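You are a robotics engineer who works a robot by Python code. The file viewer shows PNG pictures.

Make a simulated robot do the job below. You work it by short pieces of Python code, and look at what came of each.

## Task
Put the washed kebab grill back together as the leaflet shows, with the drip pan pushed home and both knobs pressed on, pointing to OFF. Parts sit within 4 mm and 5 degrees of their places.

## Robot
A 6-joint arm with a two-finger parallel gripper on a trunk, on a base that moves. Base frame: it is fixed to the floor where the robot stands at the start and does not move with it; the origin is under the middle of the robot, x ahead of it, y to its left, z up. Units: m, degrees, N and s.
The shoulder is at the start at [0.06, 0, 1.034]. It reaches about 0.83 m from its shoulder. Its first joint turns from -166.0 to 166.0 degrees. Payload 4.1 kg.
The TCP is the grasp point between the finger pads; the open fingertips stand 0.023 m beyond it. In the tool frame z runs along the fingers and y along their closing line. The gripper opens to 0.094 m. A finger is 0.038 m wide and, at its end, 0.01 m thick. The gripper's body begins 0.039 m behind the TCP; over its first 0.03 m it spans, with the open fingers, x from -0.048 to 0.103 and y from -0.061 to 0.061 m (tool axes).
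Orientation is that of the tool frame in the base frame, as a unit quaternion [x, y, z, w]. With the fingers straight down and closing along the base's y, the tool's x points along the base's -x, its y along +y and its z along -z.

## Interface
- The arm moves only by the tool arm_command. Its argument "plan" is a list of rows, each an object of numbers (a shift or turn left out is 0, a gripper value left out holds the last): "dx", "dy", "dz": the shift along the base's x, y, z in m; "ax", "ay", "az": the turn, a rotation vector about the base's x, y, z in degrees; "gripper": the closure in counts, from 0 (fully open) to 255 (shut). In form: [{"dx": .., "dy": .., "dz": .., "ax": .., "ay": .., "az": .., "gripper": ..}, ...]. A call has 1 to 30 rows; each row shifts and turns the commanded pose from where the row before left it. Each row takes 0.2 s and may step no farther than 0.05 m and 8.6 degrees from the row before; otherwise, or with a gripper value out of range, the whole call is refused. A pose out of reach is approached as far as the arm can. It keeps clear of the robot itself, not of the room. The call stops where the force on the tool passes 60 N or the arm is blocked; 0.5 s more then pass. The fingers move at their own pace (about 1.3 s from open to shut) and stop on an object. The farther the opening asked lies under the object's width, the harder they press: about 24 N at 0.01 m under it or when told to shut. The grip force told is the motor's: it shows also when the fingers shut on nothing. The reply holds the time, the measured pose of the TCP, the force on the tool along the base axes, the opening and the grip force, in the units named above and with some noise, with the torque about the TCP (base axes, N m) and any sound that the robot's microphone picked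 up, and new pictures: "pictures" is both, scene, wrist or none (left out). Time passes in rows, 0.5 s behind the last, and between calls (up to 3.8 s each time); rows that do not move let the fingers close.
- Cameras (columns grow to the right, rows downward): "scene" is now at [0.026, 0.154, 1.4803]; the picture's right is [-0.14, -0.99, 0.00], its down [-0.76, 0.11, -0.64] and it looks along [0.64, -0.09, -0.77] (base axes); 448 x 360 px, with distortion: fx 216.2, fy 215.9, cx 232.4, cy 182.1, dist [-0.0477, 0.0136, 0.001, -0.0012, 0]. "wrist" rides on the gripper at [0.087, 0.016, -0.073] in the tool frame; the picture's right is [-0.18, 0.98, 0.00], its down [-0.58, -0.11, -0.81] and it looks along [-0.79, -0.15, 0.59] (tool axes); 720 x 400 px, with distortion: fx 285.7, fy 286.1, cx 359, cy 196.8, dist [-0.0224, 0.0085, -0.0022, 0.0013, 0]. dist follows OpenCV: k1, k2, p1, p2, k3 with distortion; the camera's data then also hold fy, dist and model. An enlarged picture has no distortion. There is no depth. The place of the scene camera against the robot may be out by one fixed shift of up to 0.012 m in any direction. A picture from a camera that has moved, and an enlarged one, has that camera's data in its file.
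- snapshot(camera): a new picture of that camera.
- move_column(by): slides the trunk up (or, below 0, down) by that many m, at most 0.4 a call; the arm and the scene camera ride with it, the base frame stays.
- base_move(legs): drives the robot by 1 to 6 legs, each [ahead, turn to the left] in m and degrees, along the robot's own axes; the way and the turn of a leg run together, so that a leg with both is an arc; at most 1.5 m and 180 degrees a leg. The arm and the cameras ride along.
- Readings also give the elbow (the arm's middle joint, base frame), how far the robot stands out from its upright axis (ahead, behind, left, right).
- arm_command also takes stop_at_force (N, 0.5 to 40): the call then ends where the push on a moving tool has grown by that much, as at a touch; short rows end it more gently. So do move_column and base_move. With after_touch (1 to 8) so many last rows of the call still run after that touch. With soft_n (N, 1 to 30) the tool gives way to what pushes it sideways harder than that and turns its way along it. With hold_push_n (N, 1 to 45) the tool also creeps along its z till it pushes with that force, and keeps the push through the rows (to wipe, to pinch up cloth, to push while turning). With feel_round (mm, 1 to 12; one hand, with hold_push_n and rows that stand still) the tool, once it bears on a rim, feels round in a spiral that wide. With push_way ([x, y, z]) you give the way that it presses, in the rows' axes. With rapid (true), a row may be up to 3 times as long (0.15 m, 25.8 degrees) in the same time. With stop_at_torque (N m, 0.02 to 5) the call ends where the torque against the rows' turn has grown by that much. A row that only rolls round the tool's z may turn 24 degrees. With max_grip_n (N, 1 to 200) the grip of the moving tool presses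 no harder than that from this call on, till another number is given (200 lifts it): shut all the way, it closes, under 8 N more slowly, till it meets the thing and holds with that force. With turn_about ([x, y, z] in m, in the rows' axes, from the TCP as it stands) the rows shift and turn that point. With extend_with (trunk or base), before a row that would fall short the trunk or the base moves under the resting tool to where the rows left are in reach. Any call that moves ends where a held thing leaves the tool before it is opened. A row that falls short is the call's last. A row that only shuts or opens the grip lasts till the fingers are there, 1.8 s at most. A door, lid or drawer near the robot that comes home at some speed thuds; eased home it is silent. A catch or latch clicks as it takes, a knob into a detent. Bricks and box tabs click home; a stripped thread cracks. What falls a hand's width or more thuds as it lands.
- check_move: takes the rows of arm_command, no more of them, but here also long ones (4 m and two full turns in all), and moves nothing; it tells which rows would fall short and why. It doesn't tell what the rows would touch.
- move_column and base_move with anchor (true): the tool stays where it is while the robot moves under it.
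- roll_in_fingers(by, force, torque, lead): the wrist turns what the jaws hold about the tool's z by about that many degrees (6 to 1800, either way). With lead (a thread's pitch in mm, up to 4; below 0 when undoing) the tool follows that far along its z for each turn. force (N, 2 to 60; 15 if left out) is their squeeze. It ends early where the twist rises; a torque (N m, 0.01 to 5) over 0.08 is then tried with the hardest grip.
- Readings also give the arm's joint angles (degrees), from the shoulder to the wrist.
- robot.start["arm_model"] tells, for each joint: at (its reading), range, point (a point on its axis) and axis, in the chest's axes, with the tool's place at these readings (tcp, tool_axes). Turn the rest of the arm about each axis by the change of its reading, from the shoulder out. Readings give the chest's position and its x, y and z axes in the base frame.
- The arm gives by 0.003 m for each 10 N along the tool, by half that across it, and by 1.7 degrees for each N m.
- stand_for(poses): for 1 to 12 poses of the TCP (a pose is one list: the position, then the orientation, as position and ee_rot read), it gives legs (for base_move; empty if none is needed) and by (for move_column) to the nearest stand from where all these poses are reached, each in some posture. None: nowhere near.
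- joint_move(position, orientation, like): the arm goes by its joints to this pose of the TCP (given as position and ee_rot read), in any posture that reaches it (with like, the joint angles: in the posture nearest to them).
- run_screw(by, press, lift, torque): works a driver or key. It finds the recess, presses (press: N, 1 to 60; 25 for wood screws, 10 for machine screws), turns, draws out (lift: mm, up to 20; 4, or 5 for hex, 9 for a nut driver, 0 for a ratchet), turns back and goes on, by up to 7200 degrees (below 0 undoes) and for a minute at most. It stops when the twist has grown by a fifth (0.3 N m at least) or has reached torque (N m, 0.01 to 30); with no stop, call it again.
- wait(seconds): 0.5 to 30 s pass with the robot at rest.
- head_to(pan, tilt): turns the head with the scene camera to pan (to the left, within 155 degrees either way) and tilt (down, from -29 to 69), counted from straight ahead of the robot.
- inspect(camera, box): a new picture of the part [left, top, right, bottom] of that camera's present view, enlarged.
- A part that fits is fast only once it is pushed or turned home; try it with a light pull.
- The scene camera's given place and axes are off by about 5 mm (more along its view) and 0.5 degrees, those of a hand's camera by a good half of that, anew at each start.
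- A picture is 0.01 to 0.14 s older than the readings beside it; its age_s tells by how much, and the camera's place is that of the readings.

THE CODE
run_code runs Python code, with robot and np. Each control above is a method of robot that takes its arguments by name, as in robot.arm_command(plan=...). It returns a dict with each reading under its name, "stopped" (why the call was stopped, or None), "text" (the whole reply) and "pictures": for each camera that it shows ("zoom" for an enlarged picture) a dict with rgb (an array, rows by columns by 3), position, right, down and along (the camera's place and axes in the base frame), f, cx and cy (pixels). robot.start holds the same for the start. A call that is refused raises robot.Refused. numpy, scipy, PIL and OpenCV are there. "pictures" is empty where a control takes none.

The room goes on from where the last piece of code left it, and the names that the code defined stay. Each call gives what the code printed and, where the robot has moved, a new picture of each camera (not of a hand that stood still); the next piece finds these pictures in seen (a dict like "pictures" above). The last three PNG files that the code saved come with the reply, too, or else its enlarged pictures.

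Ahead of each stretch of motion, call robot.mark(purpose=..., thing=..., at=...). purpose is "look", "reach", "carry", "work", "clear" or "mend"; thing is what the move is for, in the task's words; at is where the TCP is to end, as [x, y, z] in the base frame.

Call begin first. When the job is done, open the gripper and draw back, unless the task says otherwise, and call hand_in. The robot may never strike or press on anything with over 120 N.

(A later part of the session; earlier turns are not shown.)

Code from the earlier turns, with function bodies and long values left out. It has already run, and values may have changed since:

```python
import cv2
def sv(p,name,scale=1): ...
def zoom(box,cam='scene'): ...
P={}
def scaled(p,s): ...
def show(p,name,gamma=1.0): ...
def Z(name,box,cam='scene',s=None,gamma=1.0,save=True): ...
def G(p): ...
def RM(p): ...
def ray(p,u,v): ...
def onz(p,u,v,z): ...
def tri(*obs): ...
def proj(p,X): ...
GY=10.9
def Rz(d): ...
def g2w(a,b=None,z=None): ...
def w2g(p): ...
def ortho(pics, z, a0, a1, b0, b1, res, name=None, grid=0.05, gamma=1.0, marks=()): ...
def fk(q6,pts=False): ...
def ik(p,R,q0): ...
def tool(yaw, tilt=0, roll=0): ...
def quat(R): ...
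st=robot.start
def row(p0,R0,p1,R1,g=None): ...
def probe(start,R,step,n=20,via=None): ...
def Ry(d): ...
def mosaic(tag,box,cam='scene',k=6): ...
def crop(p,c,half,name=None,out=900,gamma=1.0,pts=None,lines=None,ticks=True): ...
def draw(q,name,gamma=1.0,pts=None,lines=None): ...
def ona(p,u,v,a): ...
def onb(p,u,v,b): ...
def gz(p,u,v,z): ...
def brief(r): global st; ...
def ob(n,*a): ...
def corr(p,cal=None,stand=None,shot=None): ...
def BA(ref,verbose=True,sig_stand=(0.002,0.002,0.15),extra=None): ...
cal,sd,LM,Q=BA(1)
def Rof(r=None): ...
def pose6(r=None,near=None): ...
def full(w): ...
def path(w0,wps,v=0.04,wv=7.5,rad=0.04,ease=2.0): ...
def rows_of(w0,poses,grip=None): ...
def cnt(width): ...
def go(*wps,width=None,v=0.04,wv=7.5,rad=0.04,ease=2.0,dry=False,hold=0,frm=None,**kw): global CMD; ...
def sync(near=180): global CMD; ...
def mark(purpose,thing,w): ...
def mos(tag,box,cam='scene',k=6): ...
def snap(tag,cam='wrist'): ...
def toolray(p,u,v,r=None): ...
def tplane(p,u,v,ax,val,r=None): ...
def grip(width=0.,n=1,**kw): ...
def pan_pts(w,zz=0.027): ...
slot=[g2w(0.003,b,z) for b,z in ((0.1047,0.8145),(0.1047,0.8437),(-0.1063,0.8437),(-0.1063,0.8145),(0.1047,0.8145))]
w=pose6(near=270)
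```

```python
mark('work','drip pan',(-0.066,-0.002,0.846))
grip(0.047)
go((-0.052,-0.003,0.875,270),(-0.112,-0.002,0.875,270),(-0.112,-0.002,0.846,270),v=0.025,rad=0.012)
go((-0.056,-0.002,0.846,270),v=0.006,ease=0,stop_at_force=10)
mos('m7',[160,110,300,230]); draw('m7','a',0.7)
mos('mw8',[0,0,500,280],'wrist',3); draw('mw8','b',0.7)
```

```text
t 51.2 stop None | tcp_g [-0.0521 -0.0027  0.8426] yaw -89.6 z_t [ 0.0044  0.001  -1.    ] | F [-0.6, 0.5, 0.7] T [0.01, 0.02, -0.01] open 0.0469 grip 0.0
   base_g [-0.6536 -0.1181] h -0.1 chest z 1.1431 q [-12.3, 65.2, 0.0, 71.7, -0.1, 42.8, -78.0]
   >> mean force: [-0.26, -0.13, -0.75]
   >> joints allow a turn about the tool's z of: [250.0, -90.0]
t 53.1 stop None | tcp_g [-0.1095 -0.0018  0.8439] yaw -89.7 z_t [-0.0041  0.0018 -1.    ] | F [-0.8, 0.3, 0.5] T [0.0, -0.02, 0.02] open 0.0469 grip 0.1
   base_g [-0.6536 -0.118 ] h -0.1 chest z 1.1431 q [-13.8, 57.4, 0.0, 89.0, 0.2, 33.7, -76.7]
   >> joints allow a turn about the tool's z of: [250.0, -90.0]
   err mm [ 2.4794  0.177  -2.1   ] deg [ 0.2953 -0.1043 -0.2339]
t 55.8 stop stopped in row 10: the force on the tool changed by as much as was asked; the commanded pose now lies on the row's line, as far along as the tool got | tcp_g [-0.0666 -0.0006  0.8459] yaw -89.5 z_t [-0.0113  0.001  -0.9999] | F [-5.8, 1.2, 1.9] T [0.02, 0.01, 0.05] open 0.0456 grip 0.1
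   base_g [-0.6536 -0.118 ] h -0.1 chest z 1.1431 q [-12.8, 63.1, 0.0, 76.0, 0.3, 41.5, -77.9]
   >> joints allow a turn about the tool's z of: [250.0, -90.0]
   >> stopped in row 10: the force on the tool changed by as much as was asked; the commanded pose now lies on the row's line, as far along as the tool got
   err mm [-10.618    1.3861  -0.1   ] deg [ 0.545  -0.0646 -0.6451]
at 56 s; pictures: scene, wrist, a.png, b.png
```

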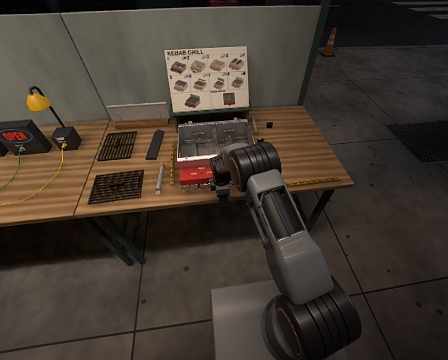

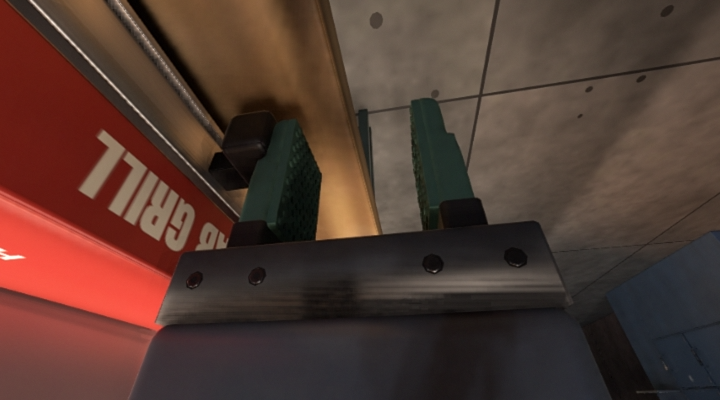

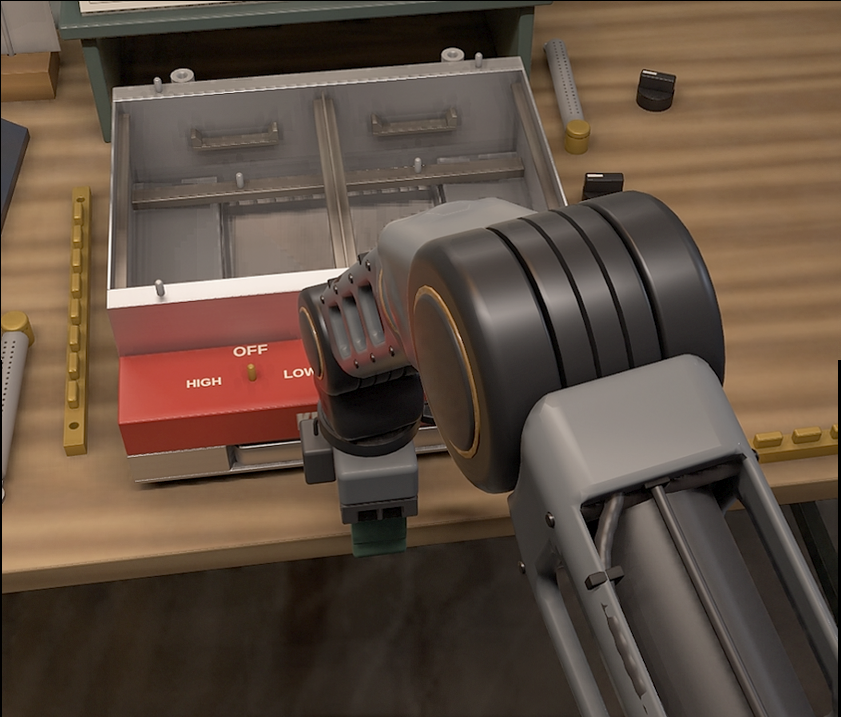

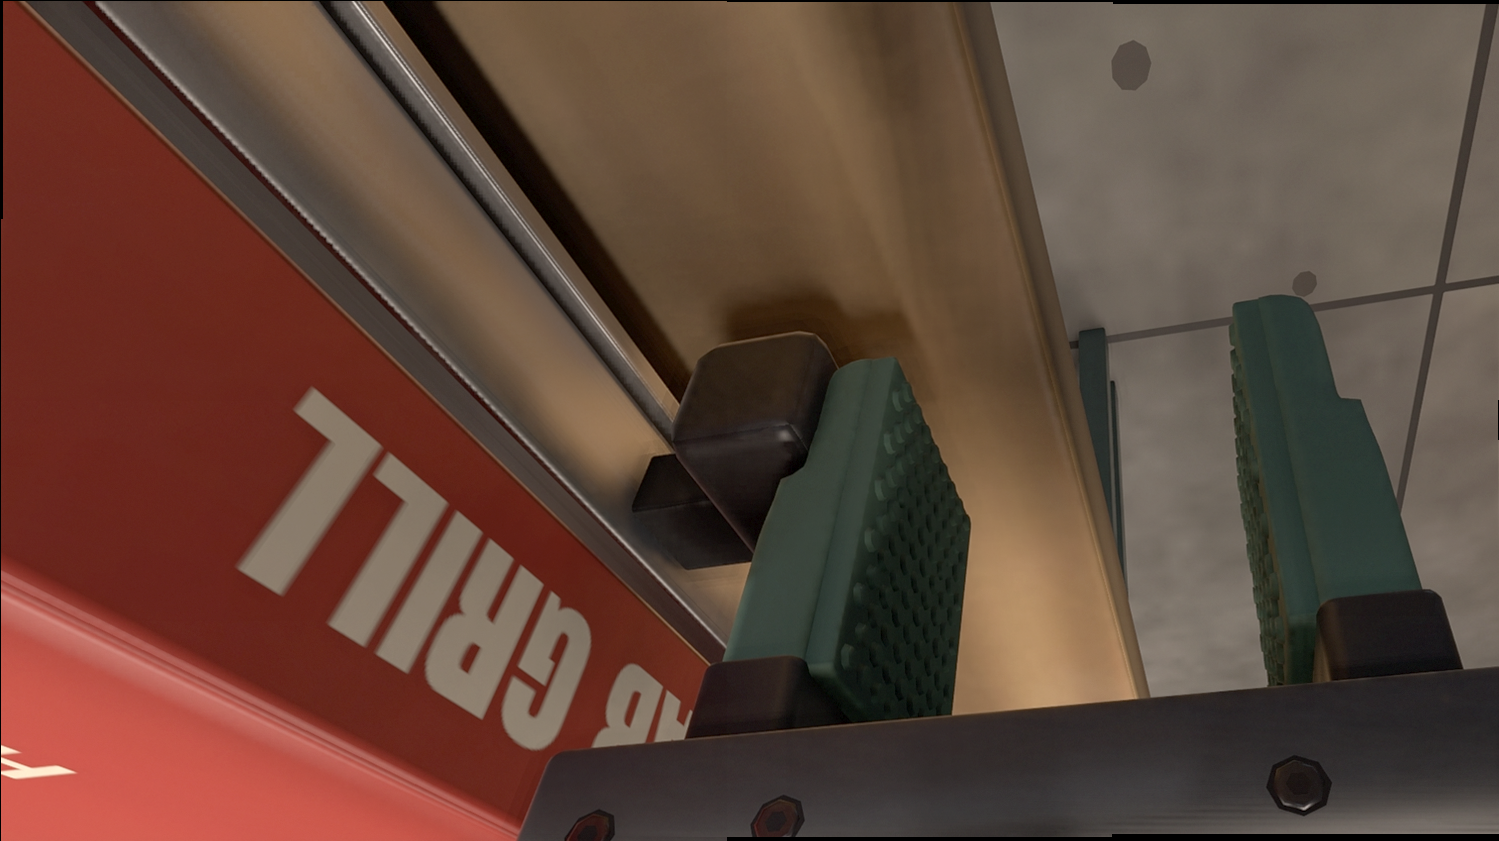

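```python
st8=st
crop('m1',(1150,50),55,'a',900,0.8); crop('m3',(595,92),48,'b',900,0.8)
print('handle outer top edge',gz('mw8',805,440,0.837),'inner',gz('mw8',676,445,0.837))
print('rim',gz('mw8',110,8,0.8368),gz('mw8',500,430,0.8368),'red top edge',gz('mw8',10,578,0.880),gz('mw8',500,830,0.880),'red bottom',gz('mw8',25,5,0.8437),gz('mw8',700,650,0.8437))
print('floor edge',gz('mw8',357,5,0.8145),gz('mw8',670,405,0.8145),'pan bottom',gz('mw8',320,5,0.8165))
```

```text
handle outer top edge [-0.0331 -0.0167  0.837 ] inner [-0.0162 -0.019   0.837 ]
rim [ 0.0021 -0.0731  0.8368] [ 0.0045 -0.0255  0.8368] red top edge [ 0.0041 -0.0518  0.88  ] [0.0061 0.0001 0.88  ] red bottom [ 0.0011 -0.0756  0.8437] [0.0002 0.0183 0.8437]
floor edge [-0.0007 -0.065   0.8145] [-0.002  -0.0084  0.8145] pan bottom [ 0.0015 -0.0661  0.8165]
at 56 s; pictures: a.png, b.png
```

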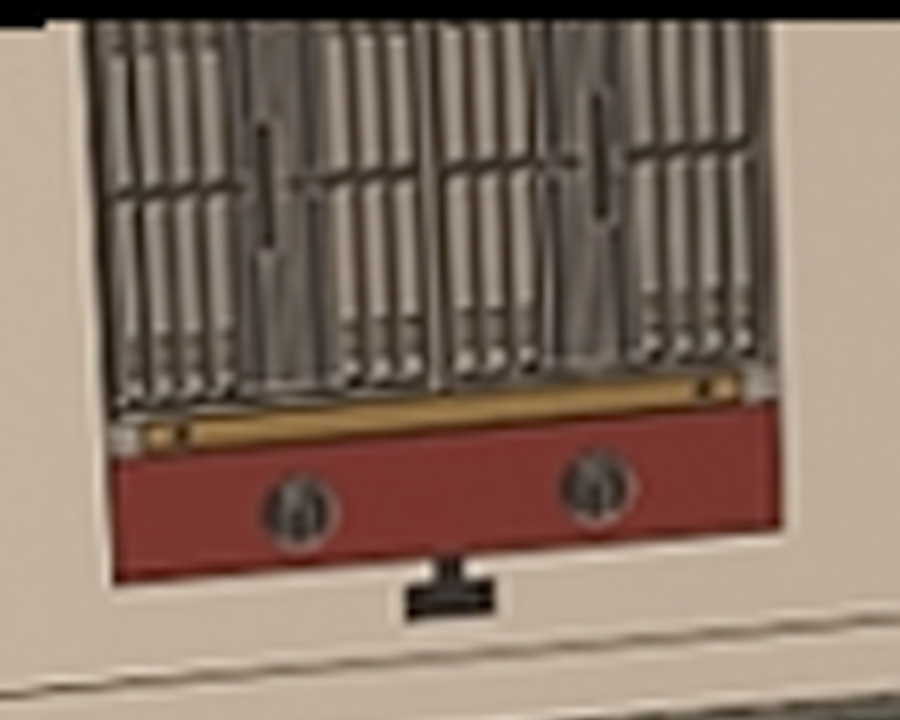

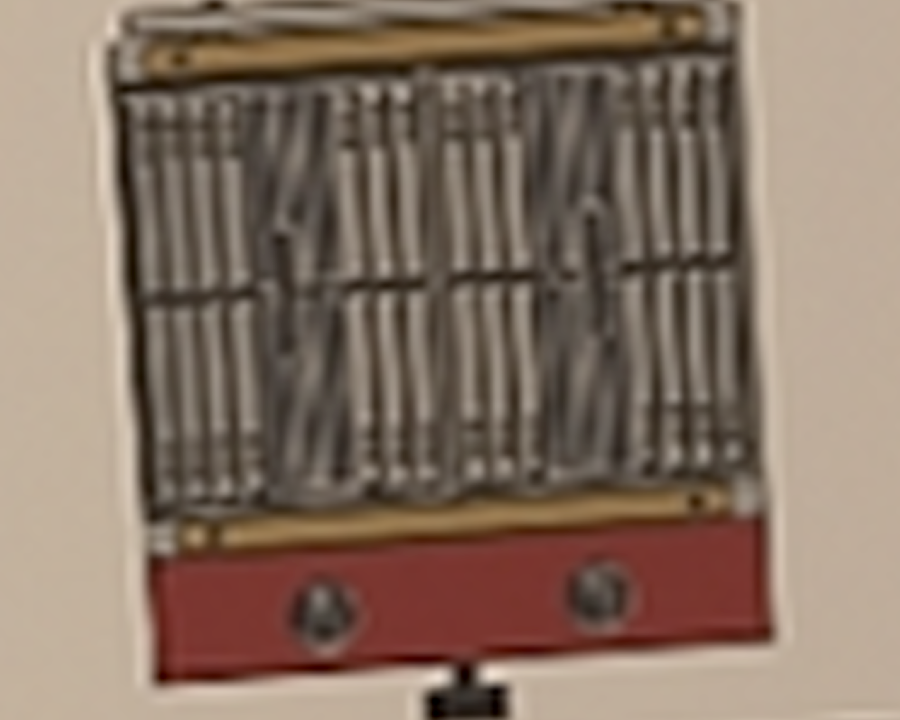

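```python
def shift(p1,p2,z,a0,a1,b0,b1,res=0.0004):
    A=ortho([p1],z,a0,a1,b0,b1,res,grid=0).astype(np.float32).mean(2);B=ortho([p2],z,a0,a1,b0,b1,res,grid=0).astype(np.float32).mean(2)
    M=np.eye(2,3,dtype=np.float32)
    try: cc,M=cv2.findTransformECC(A,B,M,cv2.MOTION_TRANSLATION,(3,100,1e-6),None,5)
    except Exception as e: return None
    return np.array([-M[1,2],-M[0,2]])*res*1000,round(cc,3)
for p in ('m4','m5','m6','m7'):
    print(p,'grill front',shift('m3',p,0.88,0.0,0.07,0.07,0.17),'back',shift('m3',p,0.933,0.31,0.37,0.09,0.19) if p!='m4' else '','rail A',shift('m3',p,0.812,0.04,0.15,0.2,0.25))
crop('m7',g2w(0.31,0,0.84),140,'a',1100,0.7); crop('m3',g2w(0.31,0,0.84),140,'b',1100,0.7); crop('m6',g2w(0.31,0,0.84),140,'c',1100,0.7)
```

```text
m4 grill front (array([0.1474, 0.0362], dtype=float32), 0.987) back  rail A (array([ 0.2481, -0.0316], dtype=float32), 0.99)
m5 grill front (array([0.0122, 0.0139], dtype=float32), 0.994) back (array([ 0.2362, -0.0756], dtype=float32), 0.994) rail A (array([ 0.1298, -0.0871], dtype=float32), 0.988)
m6 grill front (array([-0.098 ,  0.0944], dtype=float32), 0.99) back (array([ 0.2492, -0.1065], dtype=float32), 0.994) rail A (array([-0.1065, -0.0169], dtype=float32), 0.994)
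m7 grill front (array([0.0068, 0.0789], dtype=float32), 0.991) back (array([ 0.3632, -0.1541], dtype=float32), 0.993) rail A (array([0.0091, 0.0093], dtype=float32), 0.995)
at 56 s; pictures: a.png, b.png, c.png
```

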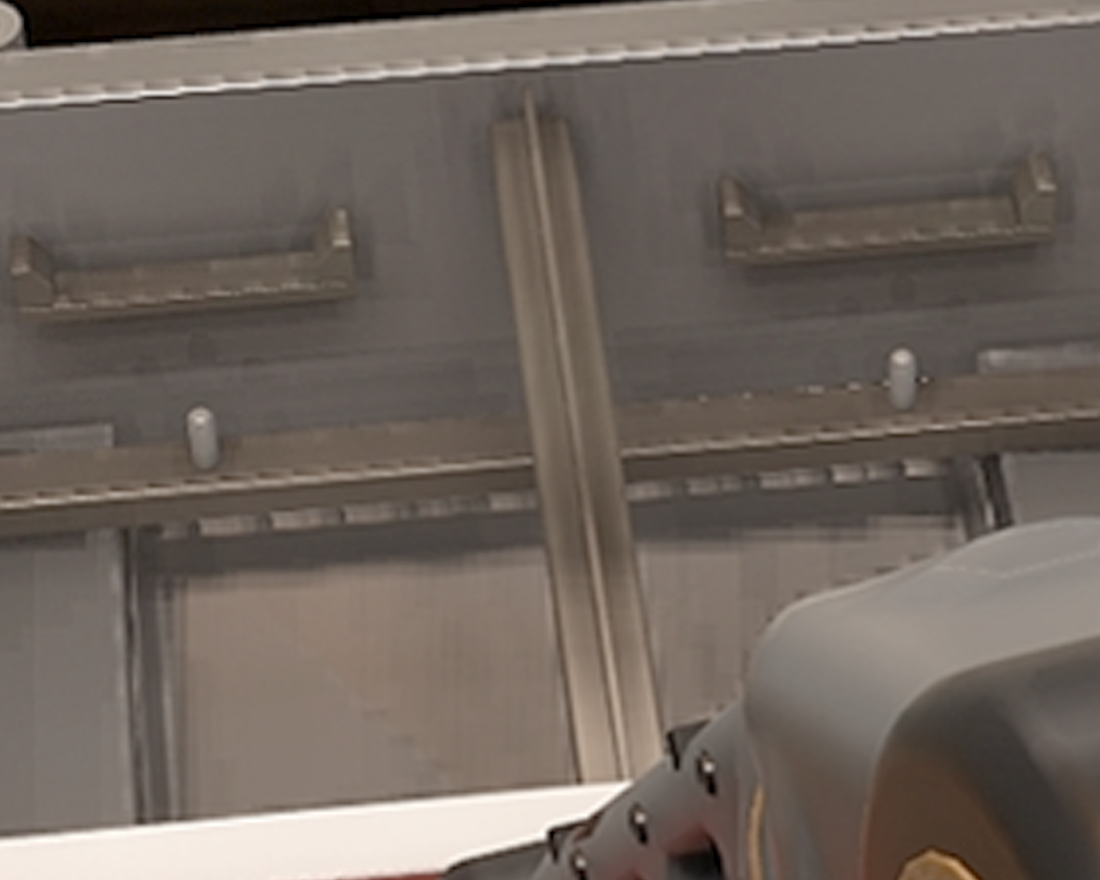

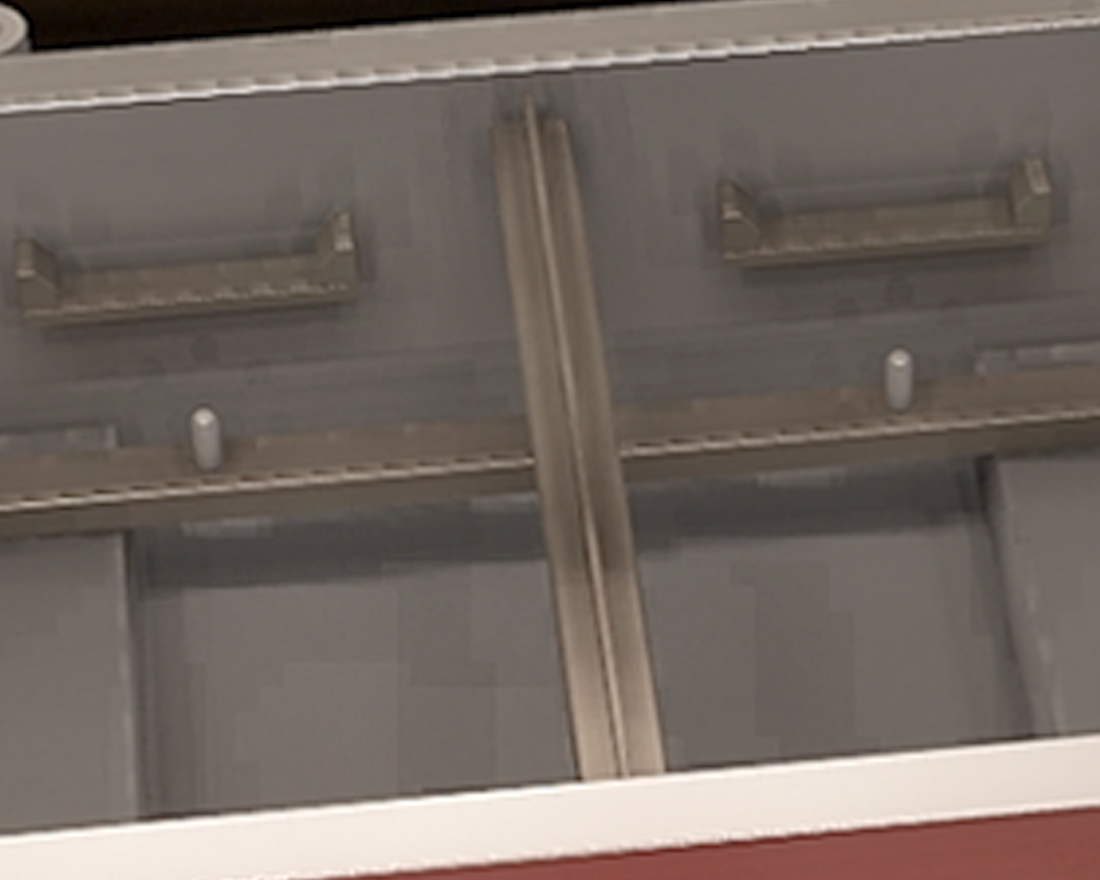

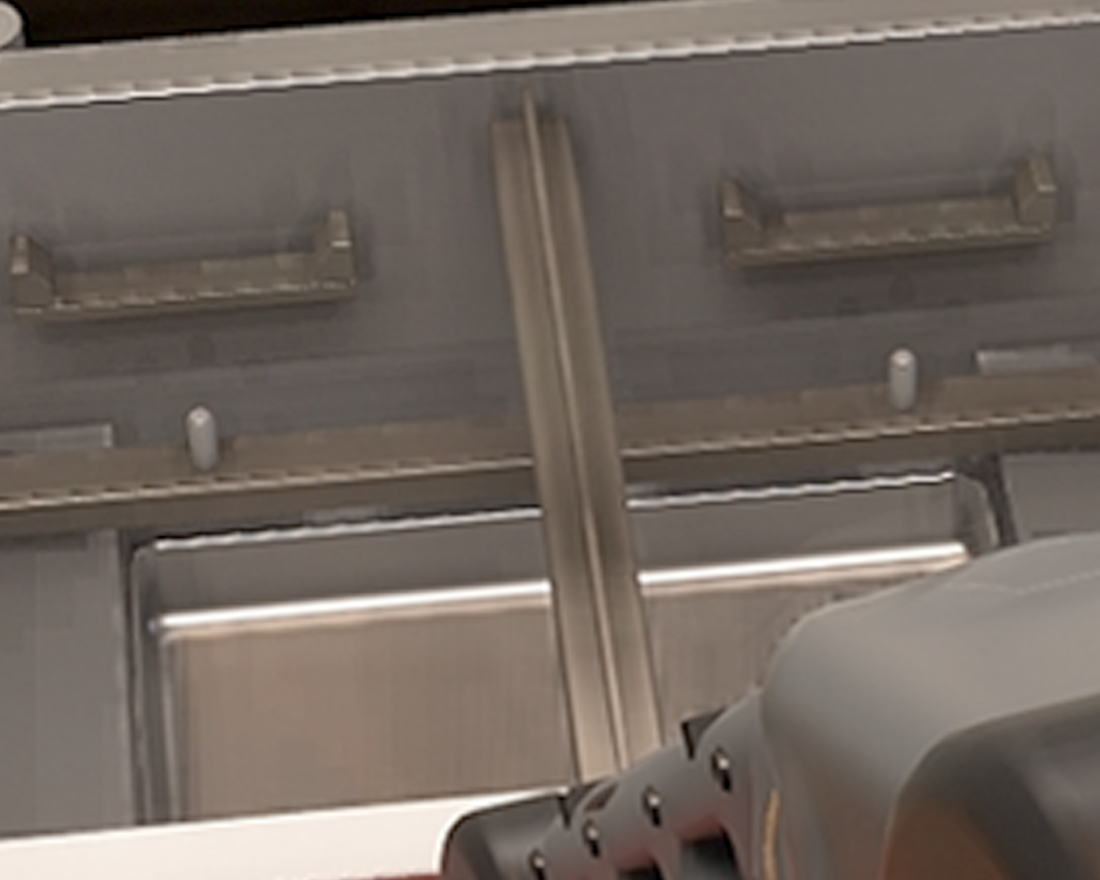

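```python
print('far rim before last push',gz('c',400,524,0.8368),'back wall top inner edge',gz('c',400,70,0.933),gz('c',800,40,0.933))
go((-0.056,-0.0006,0.846,270.3),v=0.002,ease=0,stop_at_force=13,hold=2)
mos('mw9',[0,0,500,280],'wrist',3); draw('mw9','b',0.7)
mos('m8',[160,110,300,230])
print('grill',shift('m7','m8',0.88,0.0,0.07,0.07,0.17),'pan rim',shift('mw8','mw9',0.837,-0.002,0.006,-0.07,-0.02,0.0001),'handle',shift('mw8','mw9',0.835,-0.03,-0.005,-0.028,0.0,0.0001),'text',shift('mw8','mw9',0.86,-0.005,0.01,-0.06,-0.01,0.0001))
```

```text
far rim before last push [0.2885 0.0369 0.8368] back wall top inner edge [0.3268 0.0264 0.933 ] [ 0.3259 -0.0629  0.933 ]
t 57.6 stop stopped in row 7: the force on the tool changed by as much as was asked; the commanded pose now lies on the row's line, as far along as the tool got | tcp_g [-0.0663  0.0003  0.8452] yaw -89.9 z_t [-0.01   -0.0005 -1.    ] | F [-9.1, 1.4, 3.5] T [0.05, -0.02, 0.05] open 0.0453 grip 0.1
   base_g [-0.6535 -0.1181] h -0.1 chest z 1.1439 q [-12.9, 63.3, 0.0, 75.6, 0.2, 41.8, -77.6]
   >> joints allow a turn about the tool's z of: [250.0, -90.0]
   >> stopped in row 7: the force on the tool changed by as much as was asked; the commanded pose now lies on the row's line, as far along as the tool got
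   err mm [-10.3496   0.8509  -0.8   ] deg [-0.1656  0.0261 -0.5722]
grill (array([-0.1101,  0.0072], dtype=float32), 0.993) pan rim (array([-0.4713,  0.3063], dtype=float32), 0.937) handle (array([-0.339 , -0.6296], dtype=float32), 0.997) text (array([-0.4707, -1.161 ], dtype=float32), 0.998)
at 58 s; pictures: scene, wrist, b.png
```

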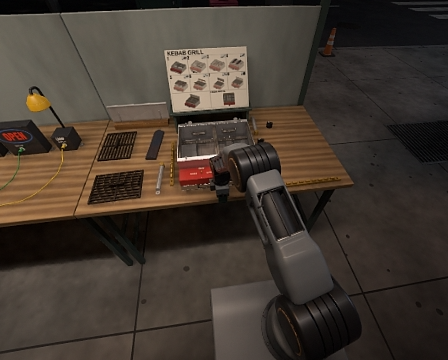

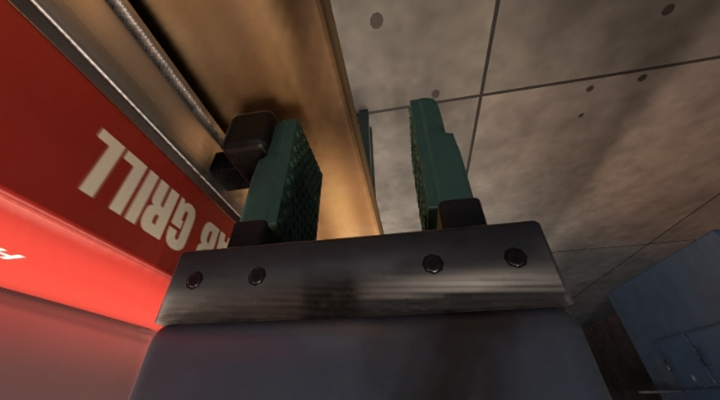

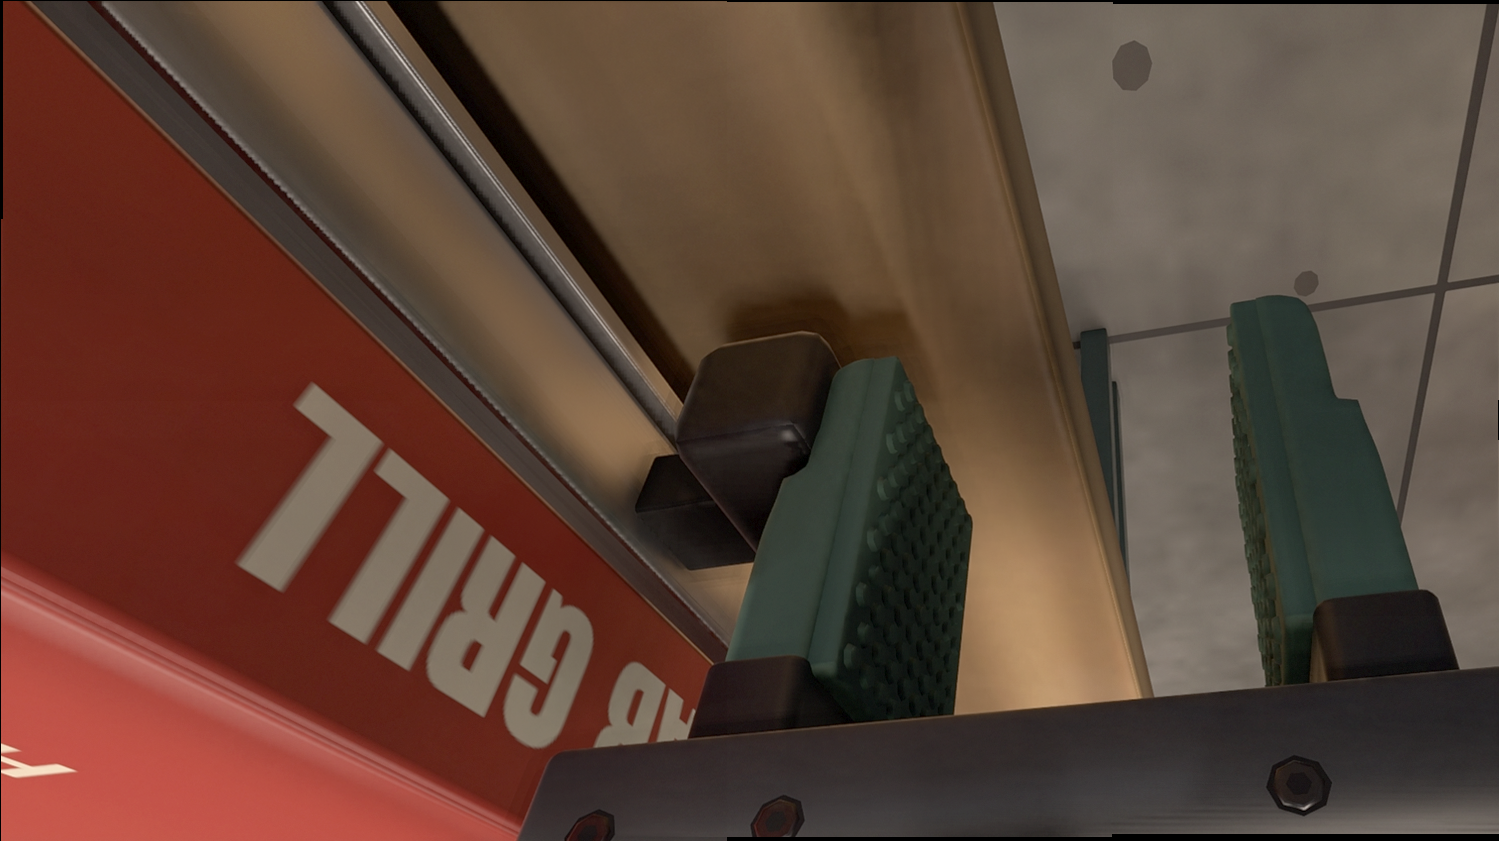

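```python
B=g2w(0.46,-0.24,0.85)
crop('m1',B,170,'a',900,0.7); crop('m3',B,120,'b',900,0.7); crop('mw2',g2w(0.46,-0.25,0.81),170,'c',900,0.7)
for n,o in dict(top_FR=[('m0',1043,72),('m1',1316,100),('m3',731,148)],top_FL=[('m0',537,162),('m1',710,152),('m3',242,183),('mw1',1551,562)],leaf_BR=[('m0',1023,58),('m1',1291,83),('m3',711,134)],leaf_BL=[('m0',556,141),('m1',735,131),('m3',262,166),('mw1',1499,594)]).items():
    X,e=tri(*o);print(n,w2g(X),e)
print('leaf top R',w2g(tri(('S0',289.5,25.5),('s',266,87))[0]),'L',w2g(tri(('S0',199,32),('s',155,93.5))[0]))
```

```text
top_FR [ 0.4385 -0.2299  0.9351] [0.0002 0.0003 0.0002]
top_FL [0.4381 0.2269 0.9373] [0.0006 0.0007 0.0008 0.0003]
leaf_BR [ 0.4463 -0.2111  0.947 ] [0.0003 0.0005 0.0002]
leaf_BL [0.4506 0.2075 0.9448] [0.0008 0.0002 0.0011 0.0004]
leaf top R [ 0.5723 -0.2054  1.2087] L [0.5999 0.2054 1.2048]
at 58 s; pictures: a.png, b.png, c.png
```

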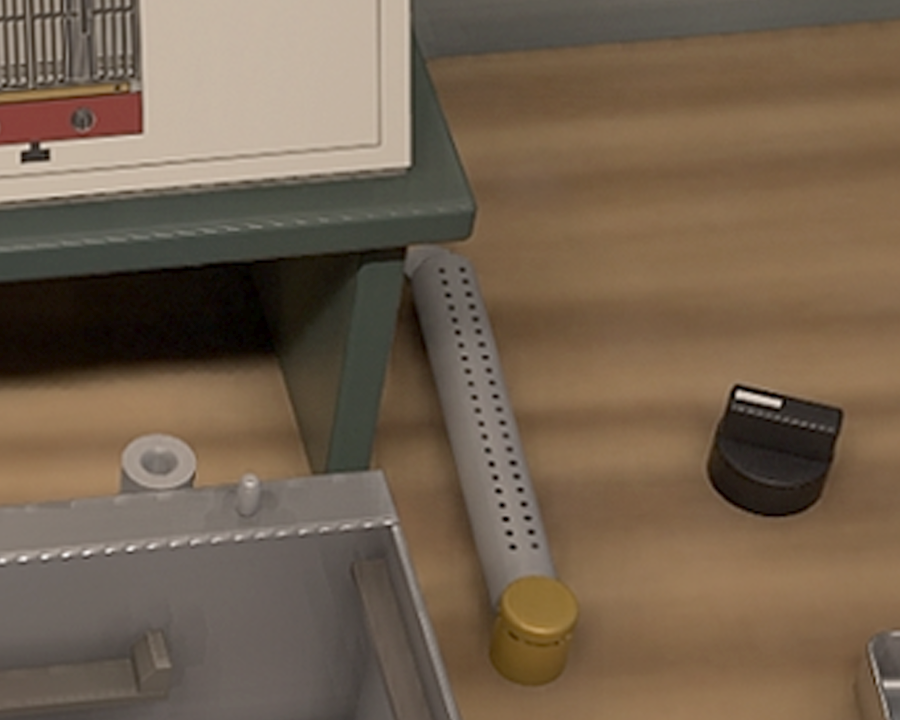

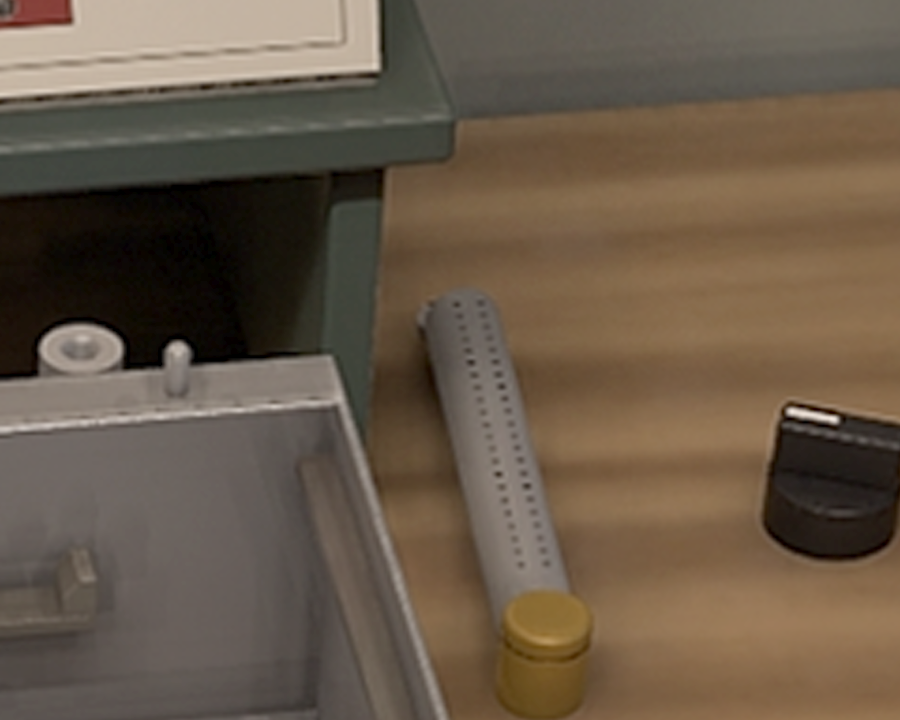

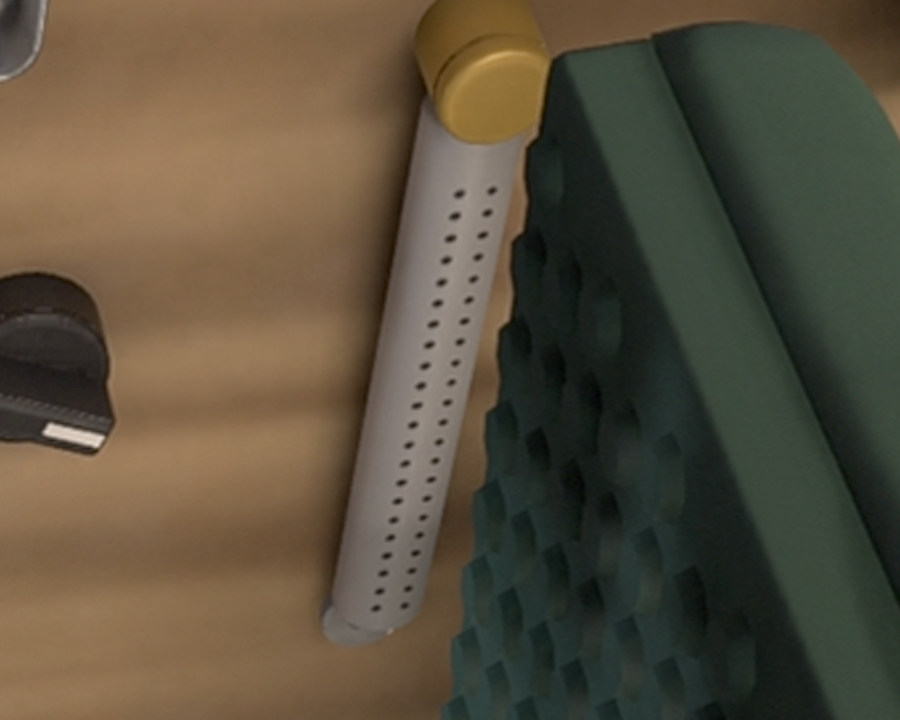

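```python
for n,o in dict(h1=[('a',523.5,546.5),('b',533.5,565),('c',475.5,192.5)],h2=[('a',452,270),('b',470.5,303),('c',390.5,607)],cap=[('a',541,601),('b',548,617),('c',493,95)]).items():
    X,e=tri(*o);print(n,w2g(X),e)
print('stand leg foot/ top',ona('a',405,250,0.445),ona('a',369,468,0.445))
crop('m1',g2w(0.1,0.285,0.81),190,'a',1000,0.7)
crop('m2',g2w(0.12,-0.08,0.87),70,'b',800,0.7)
crop('mw1',g2w(0.31,-0.08,0.88),130,'c',900,0.7)
```

```text
h1 [ 0.4032 -0.2531  0.823 ] [0.0003 0.0001 0.0003]
h2 [ 0.5248 -0.2608  0.8239] [0.0005 0.0004 0.0004]
cap [ 0.3793 -0.2521  0.8238] [0.0011 0.0002 0.0011]
stand leg foot/ top [ 0.445  -0.2136  0.9148] [ 0.445  -0.2142  0.8197]
at 58 s; pictures: a.png, b.png, c.png
```

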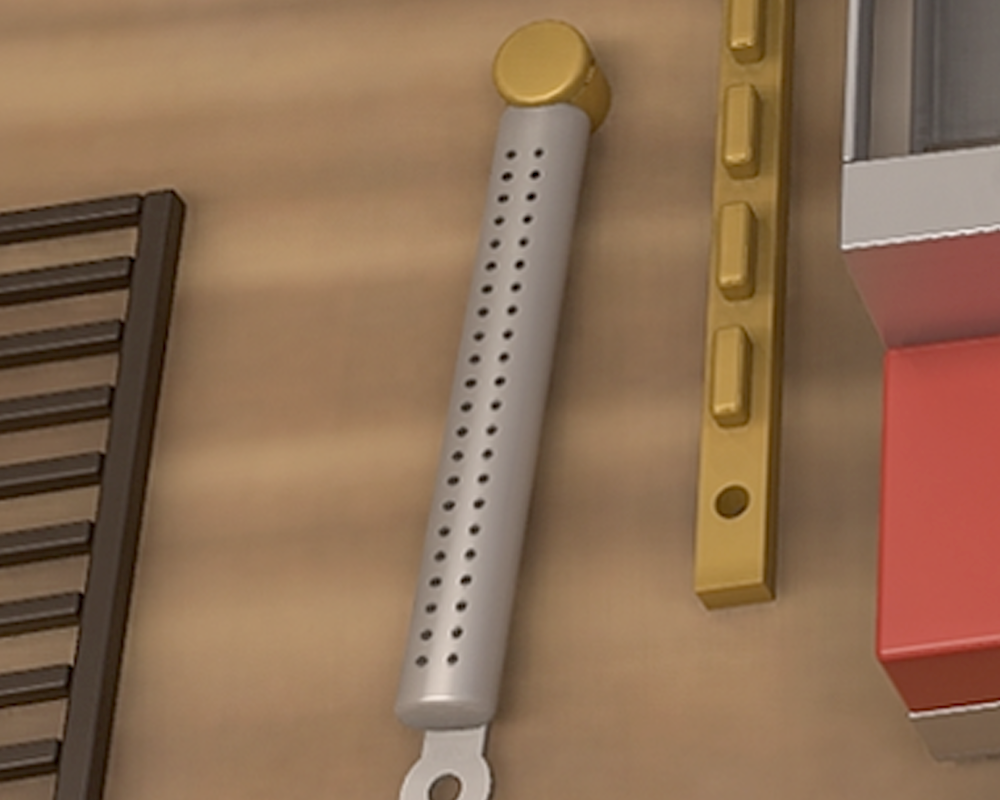

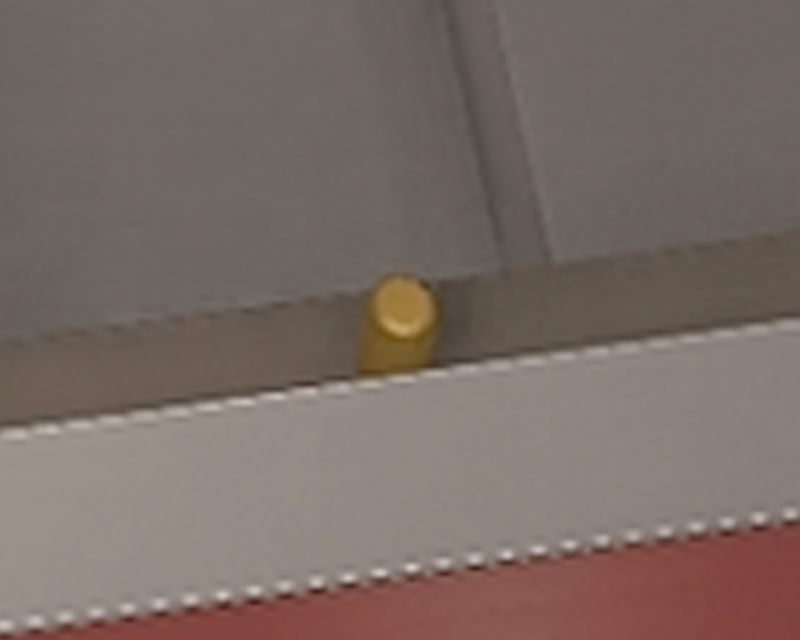

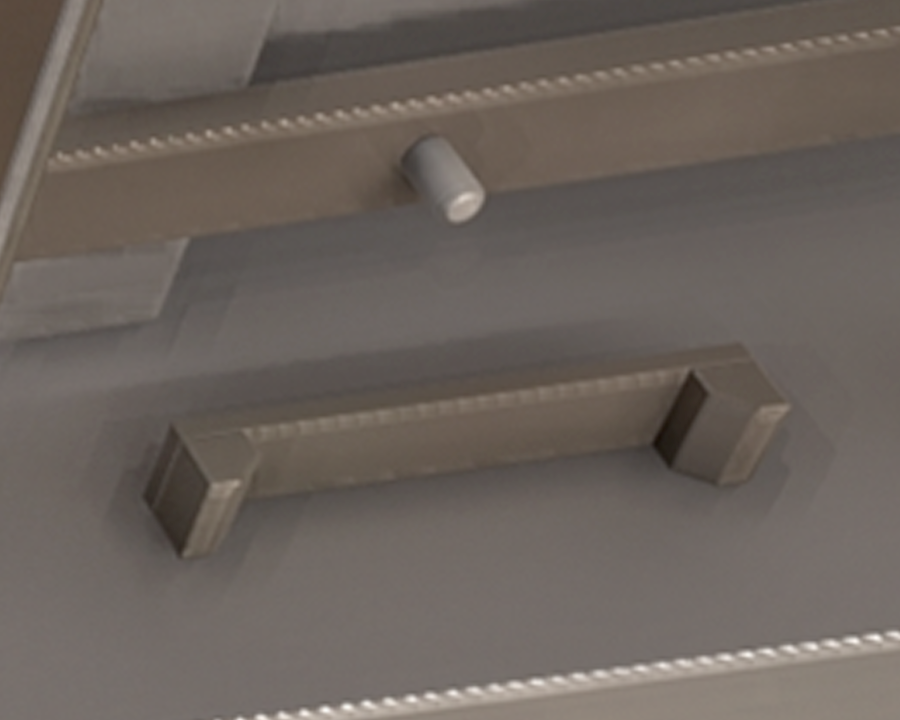

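```python
def tbox(r,x0,x1,y0,y1,z0,z1):
    R=Rof(r);p=np.array(r['position']);c=lambda x,y,z:p+R@[x,y,z]
    L=[[c(x0,y0,z),c(x1,y0,z),c(x1,y1,z),c(x0,y1,z),c(x0,y0,z)] for z in (z0,z1)]
    return L+[[c(x,y,z0),c(x,y,z1)] for x in (x0,x1) for y in (y0,y1)]
def tcirc(r,rad,z,x=0,y=0):
    R=Rof(r);p=np.array(r['position']);return [[p+R@[x+rad*np.cos(t),y+rad*np.sin(t),z] for t in np.linspace(0,2*np.pi,30)]]
crop('m8',np.array(st['position'])+[0,0,0.1],150,'a',1000,0.55,lines=tbox(st,-.024,.024,-.048,.048,-.039,-.085)+tbox(st,-.048,-.024,-.02,.02,-.045,-.085)+tcirc(st,.036,-.10))
crop('m3',g2w(-0.1048,-0.41,1.0),150,'b',1000,0.55)
crop('m8',np.array(st['position'])+[0,0,0.1],150,'c',1000,0.55)
```

```text
at 58 s; pictures: a.png, b.png, c.png
```

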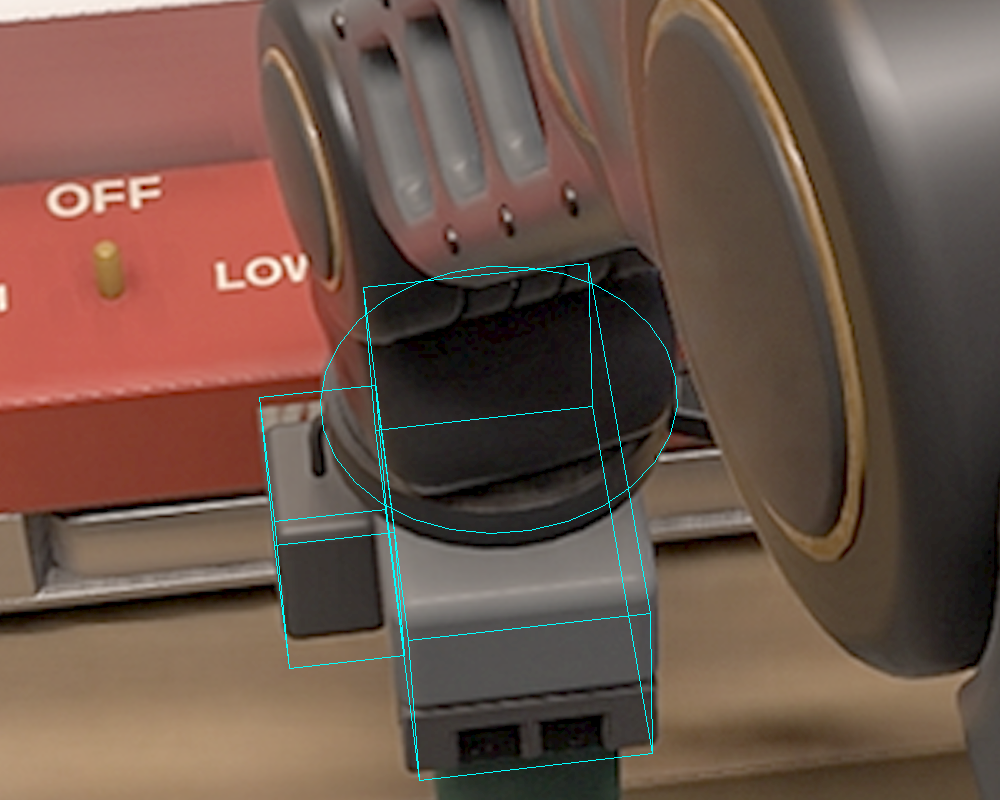

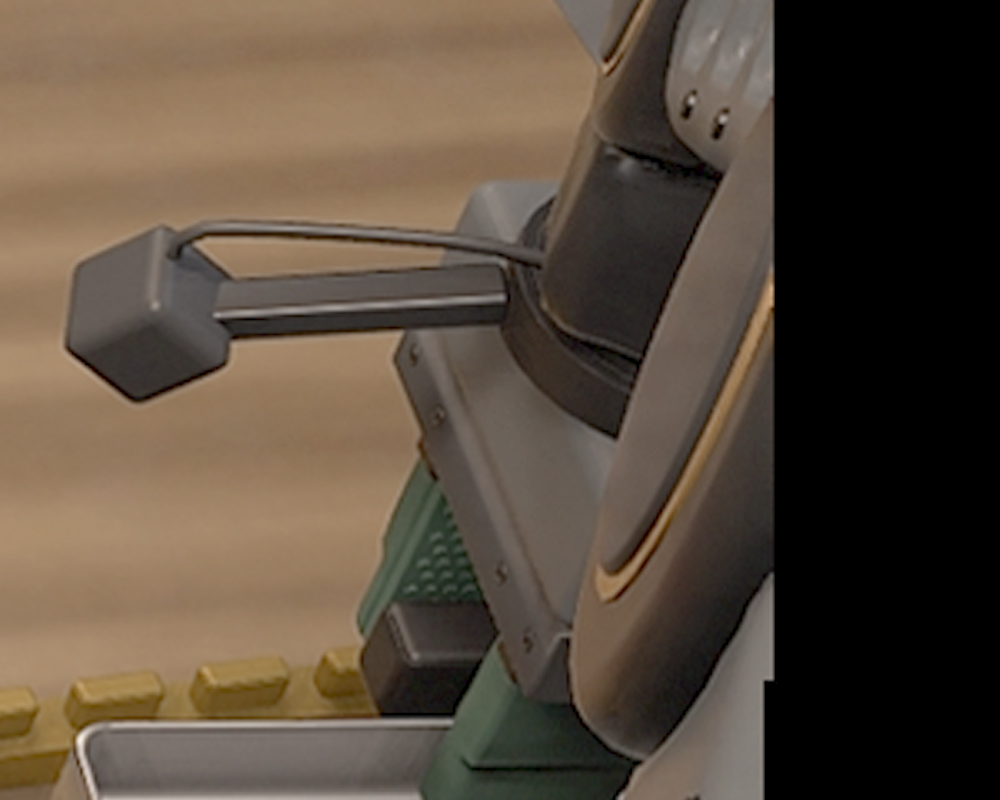

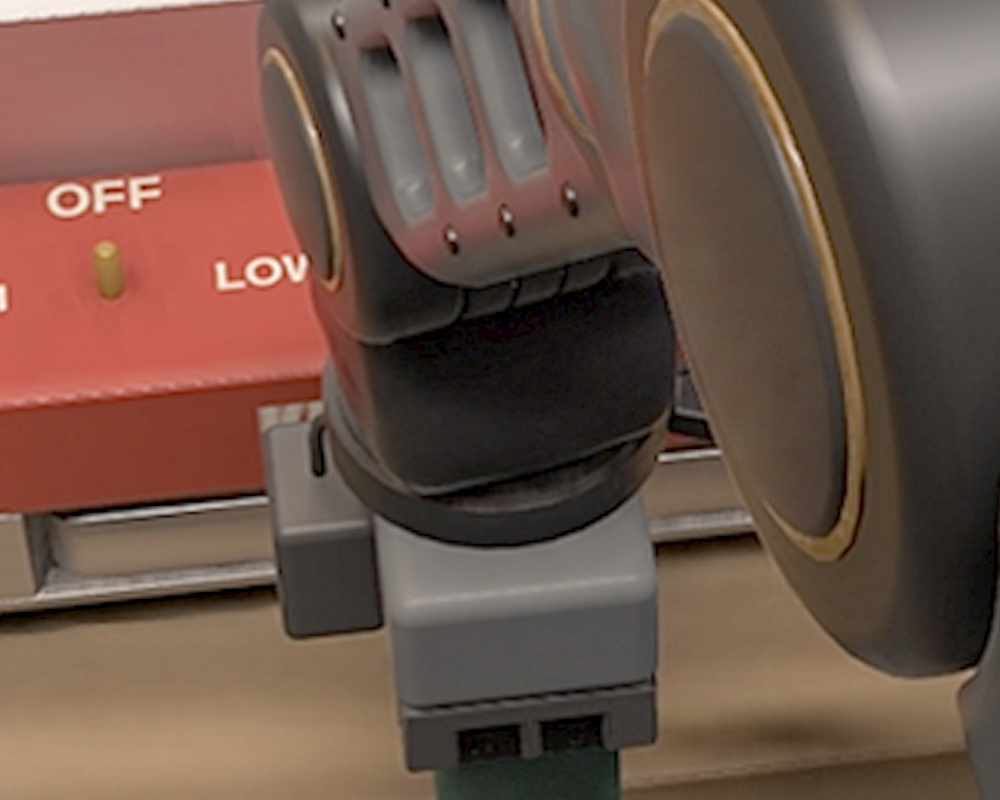

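```python
print(tool(176.4,0,12)[:,2]@Rz(GY))
BG=np.array([0.3793+0.027*np.cos(np.radians(3.6)),-0.2518-0.027*np.sin(np.radians(3.6)),0.8145])
mark('clear','drip pan',(-0.09,-0.27,0.99))
go((-0.095,0,0.86,270),(-0.11,-0.06,0.96,250),(-0.09,-0.272,0.99,176.4,0,-12),width=0.042,rad=0.06)
print(Rof()[:,2]@Rz(GY))
```

```text
[-0.0131 -0.2075 -0.9781]
t 61.3 stop None | tcp_g [-0.0871 -0.273   0.9903] yaw 176.4 z_t [ 0.0141  0.2047 -0.9787] | F [0.9, -1.2, -0.3] T [0.0, 0.01, -0.03] open 0.0425 grip 0.0
   base_g [-0.6536 -0.118 ] h -0.1 chest z 1.1443 q [20.4, 45.6, 0.0, 81.4, 13.4, 57.2, -24.6]
   >> joints allow a turn about the tool's z of: [190.0, -140.0]
   err mm [ 2.9139 -0.9569  0.3   ] deg [-0.0459 -0.0608  0.1601]
[ 0.0141  0.2047 -0.9787]
at 61 s; pictures: scene, wrist
```

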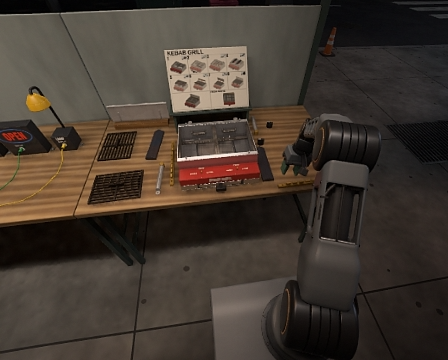

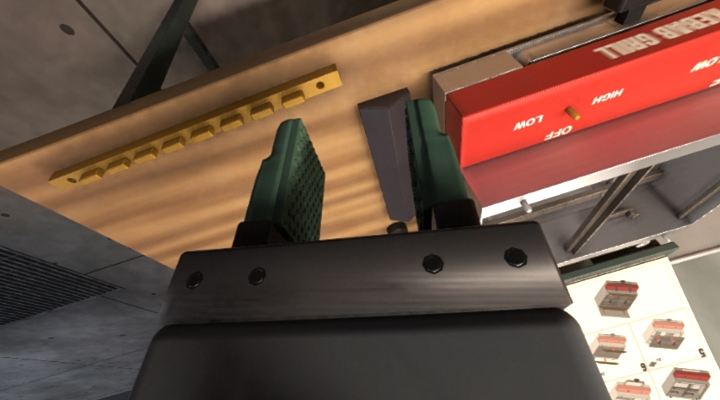

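```python
st10=st
mos('mw10',[30,0,720,260],'wrist',4); mos('m9',[130,85,340,215])
mark('reach','burner',(BG[0],BG[1],0.826))
brief(robot.base_move(legs=[[0.445,0]])); print(sync())
st11=st
mos('mw11',[180,0,720,260],'wrist',4); mos('m10',[55,150,365,325])
show(P['mw10'],'a',0.7); draw('mw11','b',0.7,pts=[g2w(BG+[0,0,0.01])]+[LM[k] for k in ('capB','markA','sockR','pinBR')])
```

```text
t 64.0 stop None | tcp_g [ 0.3536 -0.267   0.9891] yaw 176.7 z_t [ 0.0115  0.2051 -0.9787] | F [-0.5, 0.4, -0.6] T [0.01, 0.0, 0.03] open 0.0425 grip 0.0
   base_g [-0.2162 -0.1187] h 0.8 chest z 1.1437 q [20.4, 45.6, 0.0, 81.4, 13.6, 57.2, -24.7]
[  0.3536  -0.267    0.9891 176.7146   0.0167 -11.8567]
at 64 s; pictures: scene, wrist
```

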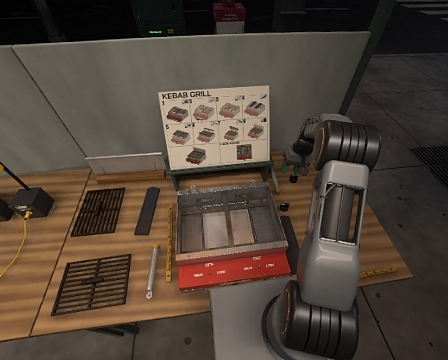

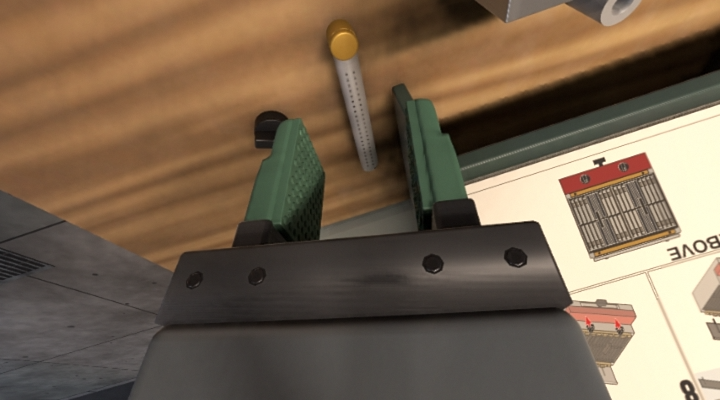

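```python
import os
print(os.getcwd(),len(os.listdir('.')),[f for f in os.listdir('.') if 'zoom' not in f][:60])
show(P['mw10'],'a',0.7); draw('mw11','b',0.7,pts=[g2w(BG+[0,0,0.01])]+[LM[k] for k in ('capB','markA','sockR','pinBR')])
```

```text
/workdir/runs/start0 10 ['now.json', '.link', '.new', 'a.png', '.mark', 'c.png', '.shown', 'printed.txt', 'pics', 'b.png']
at 64 s; pictures: none, as the robot has not moved
```

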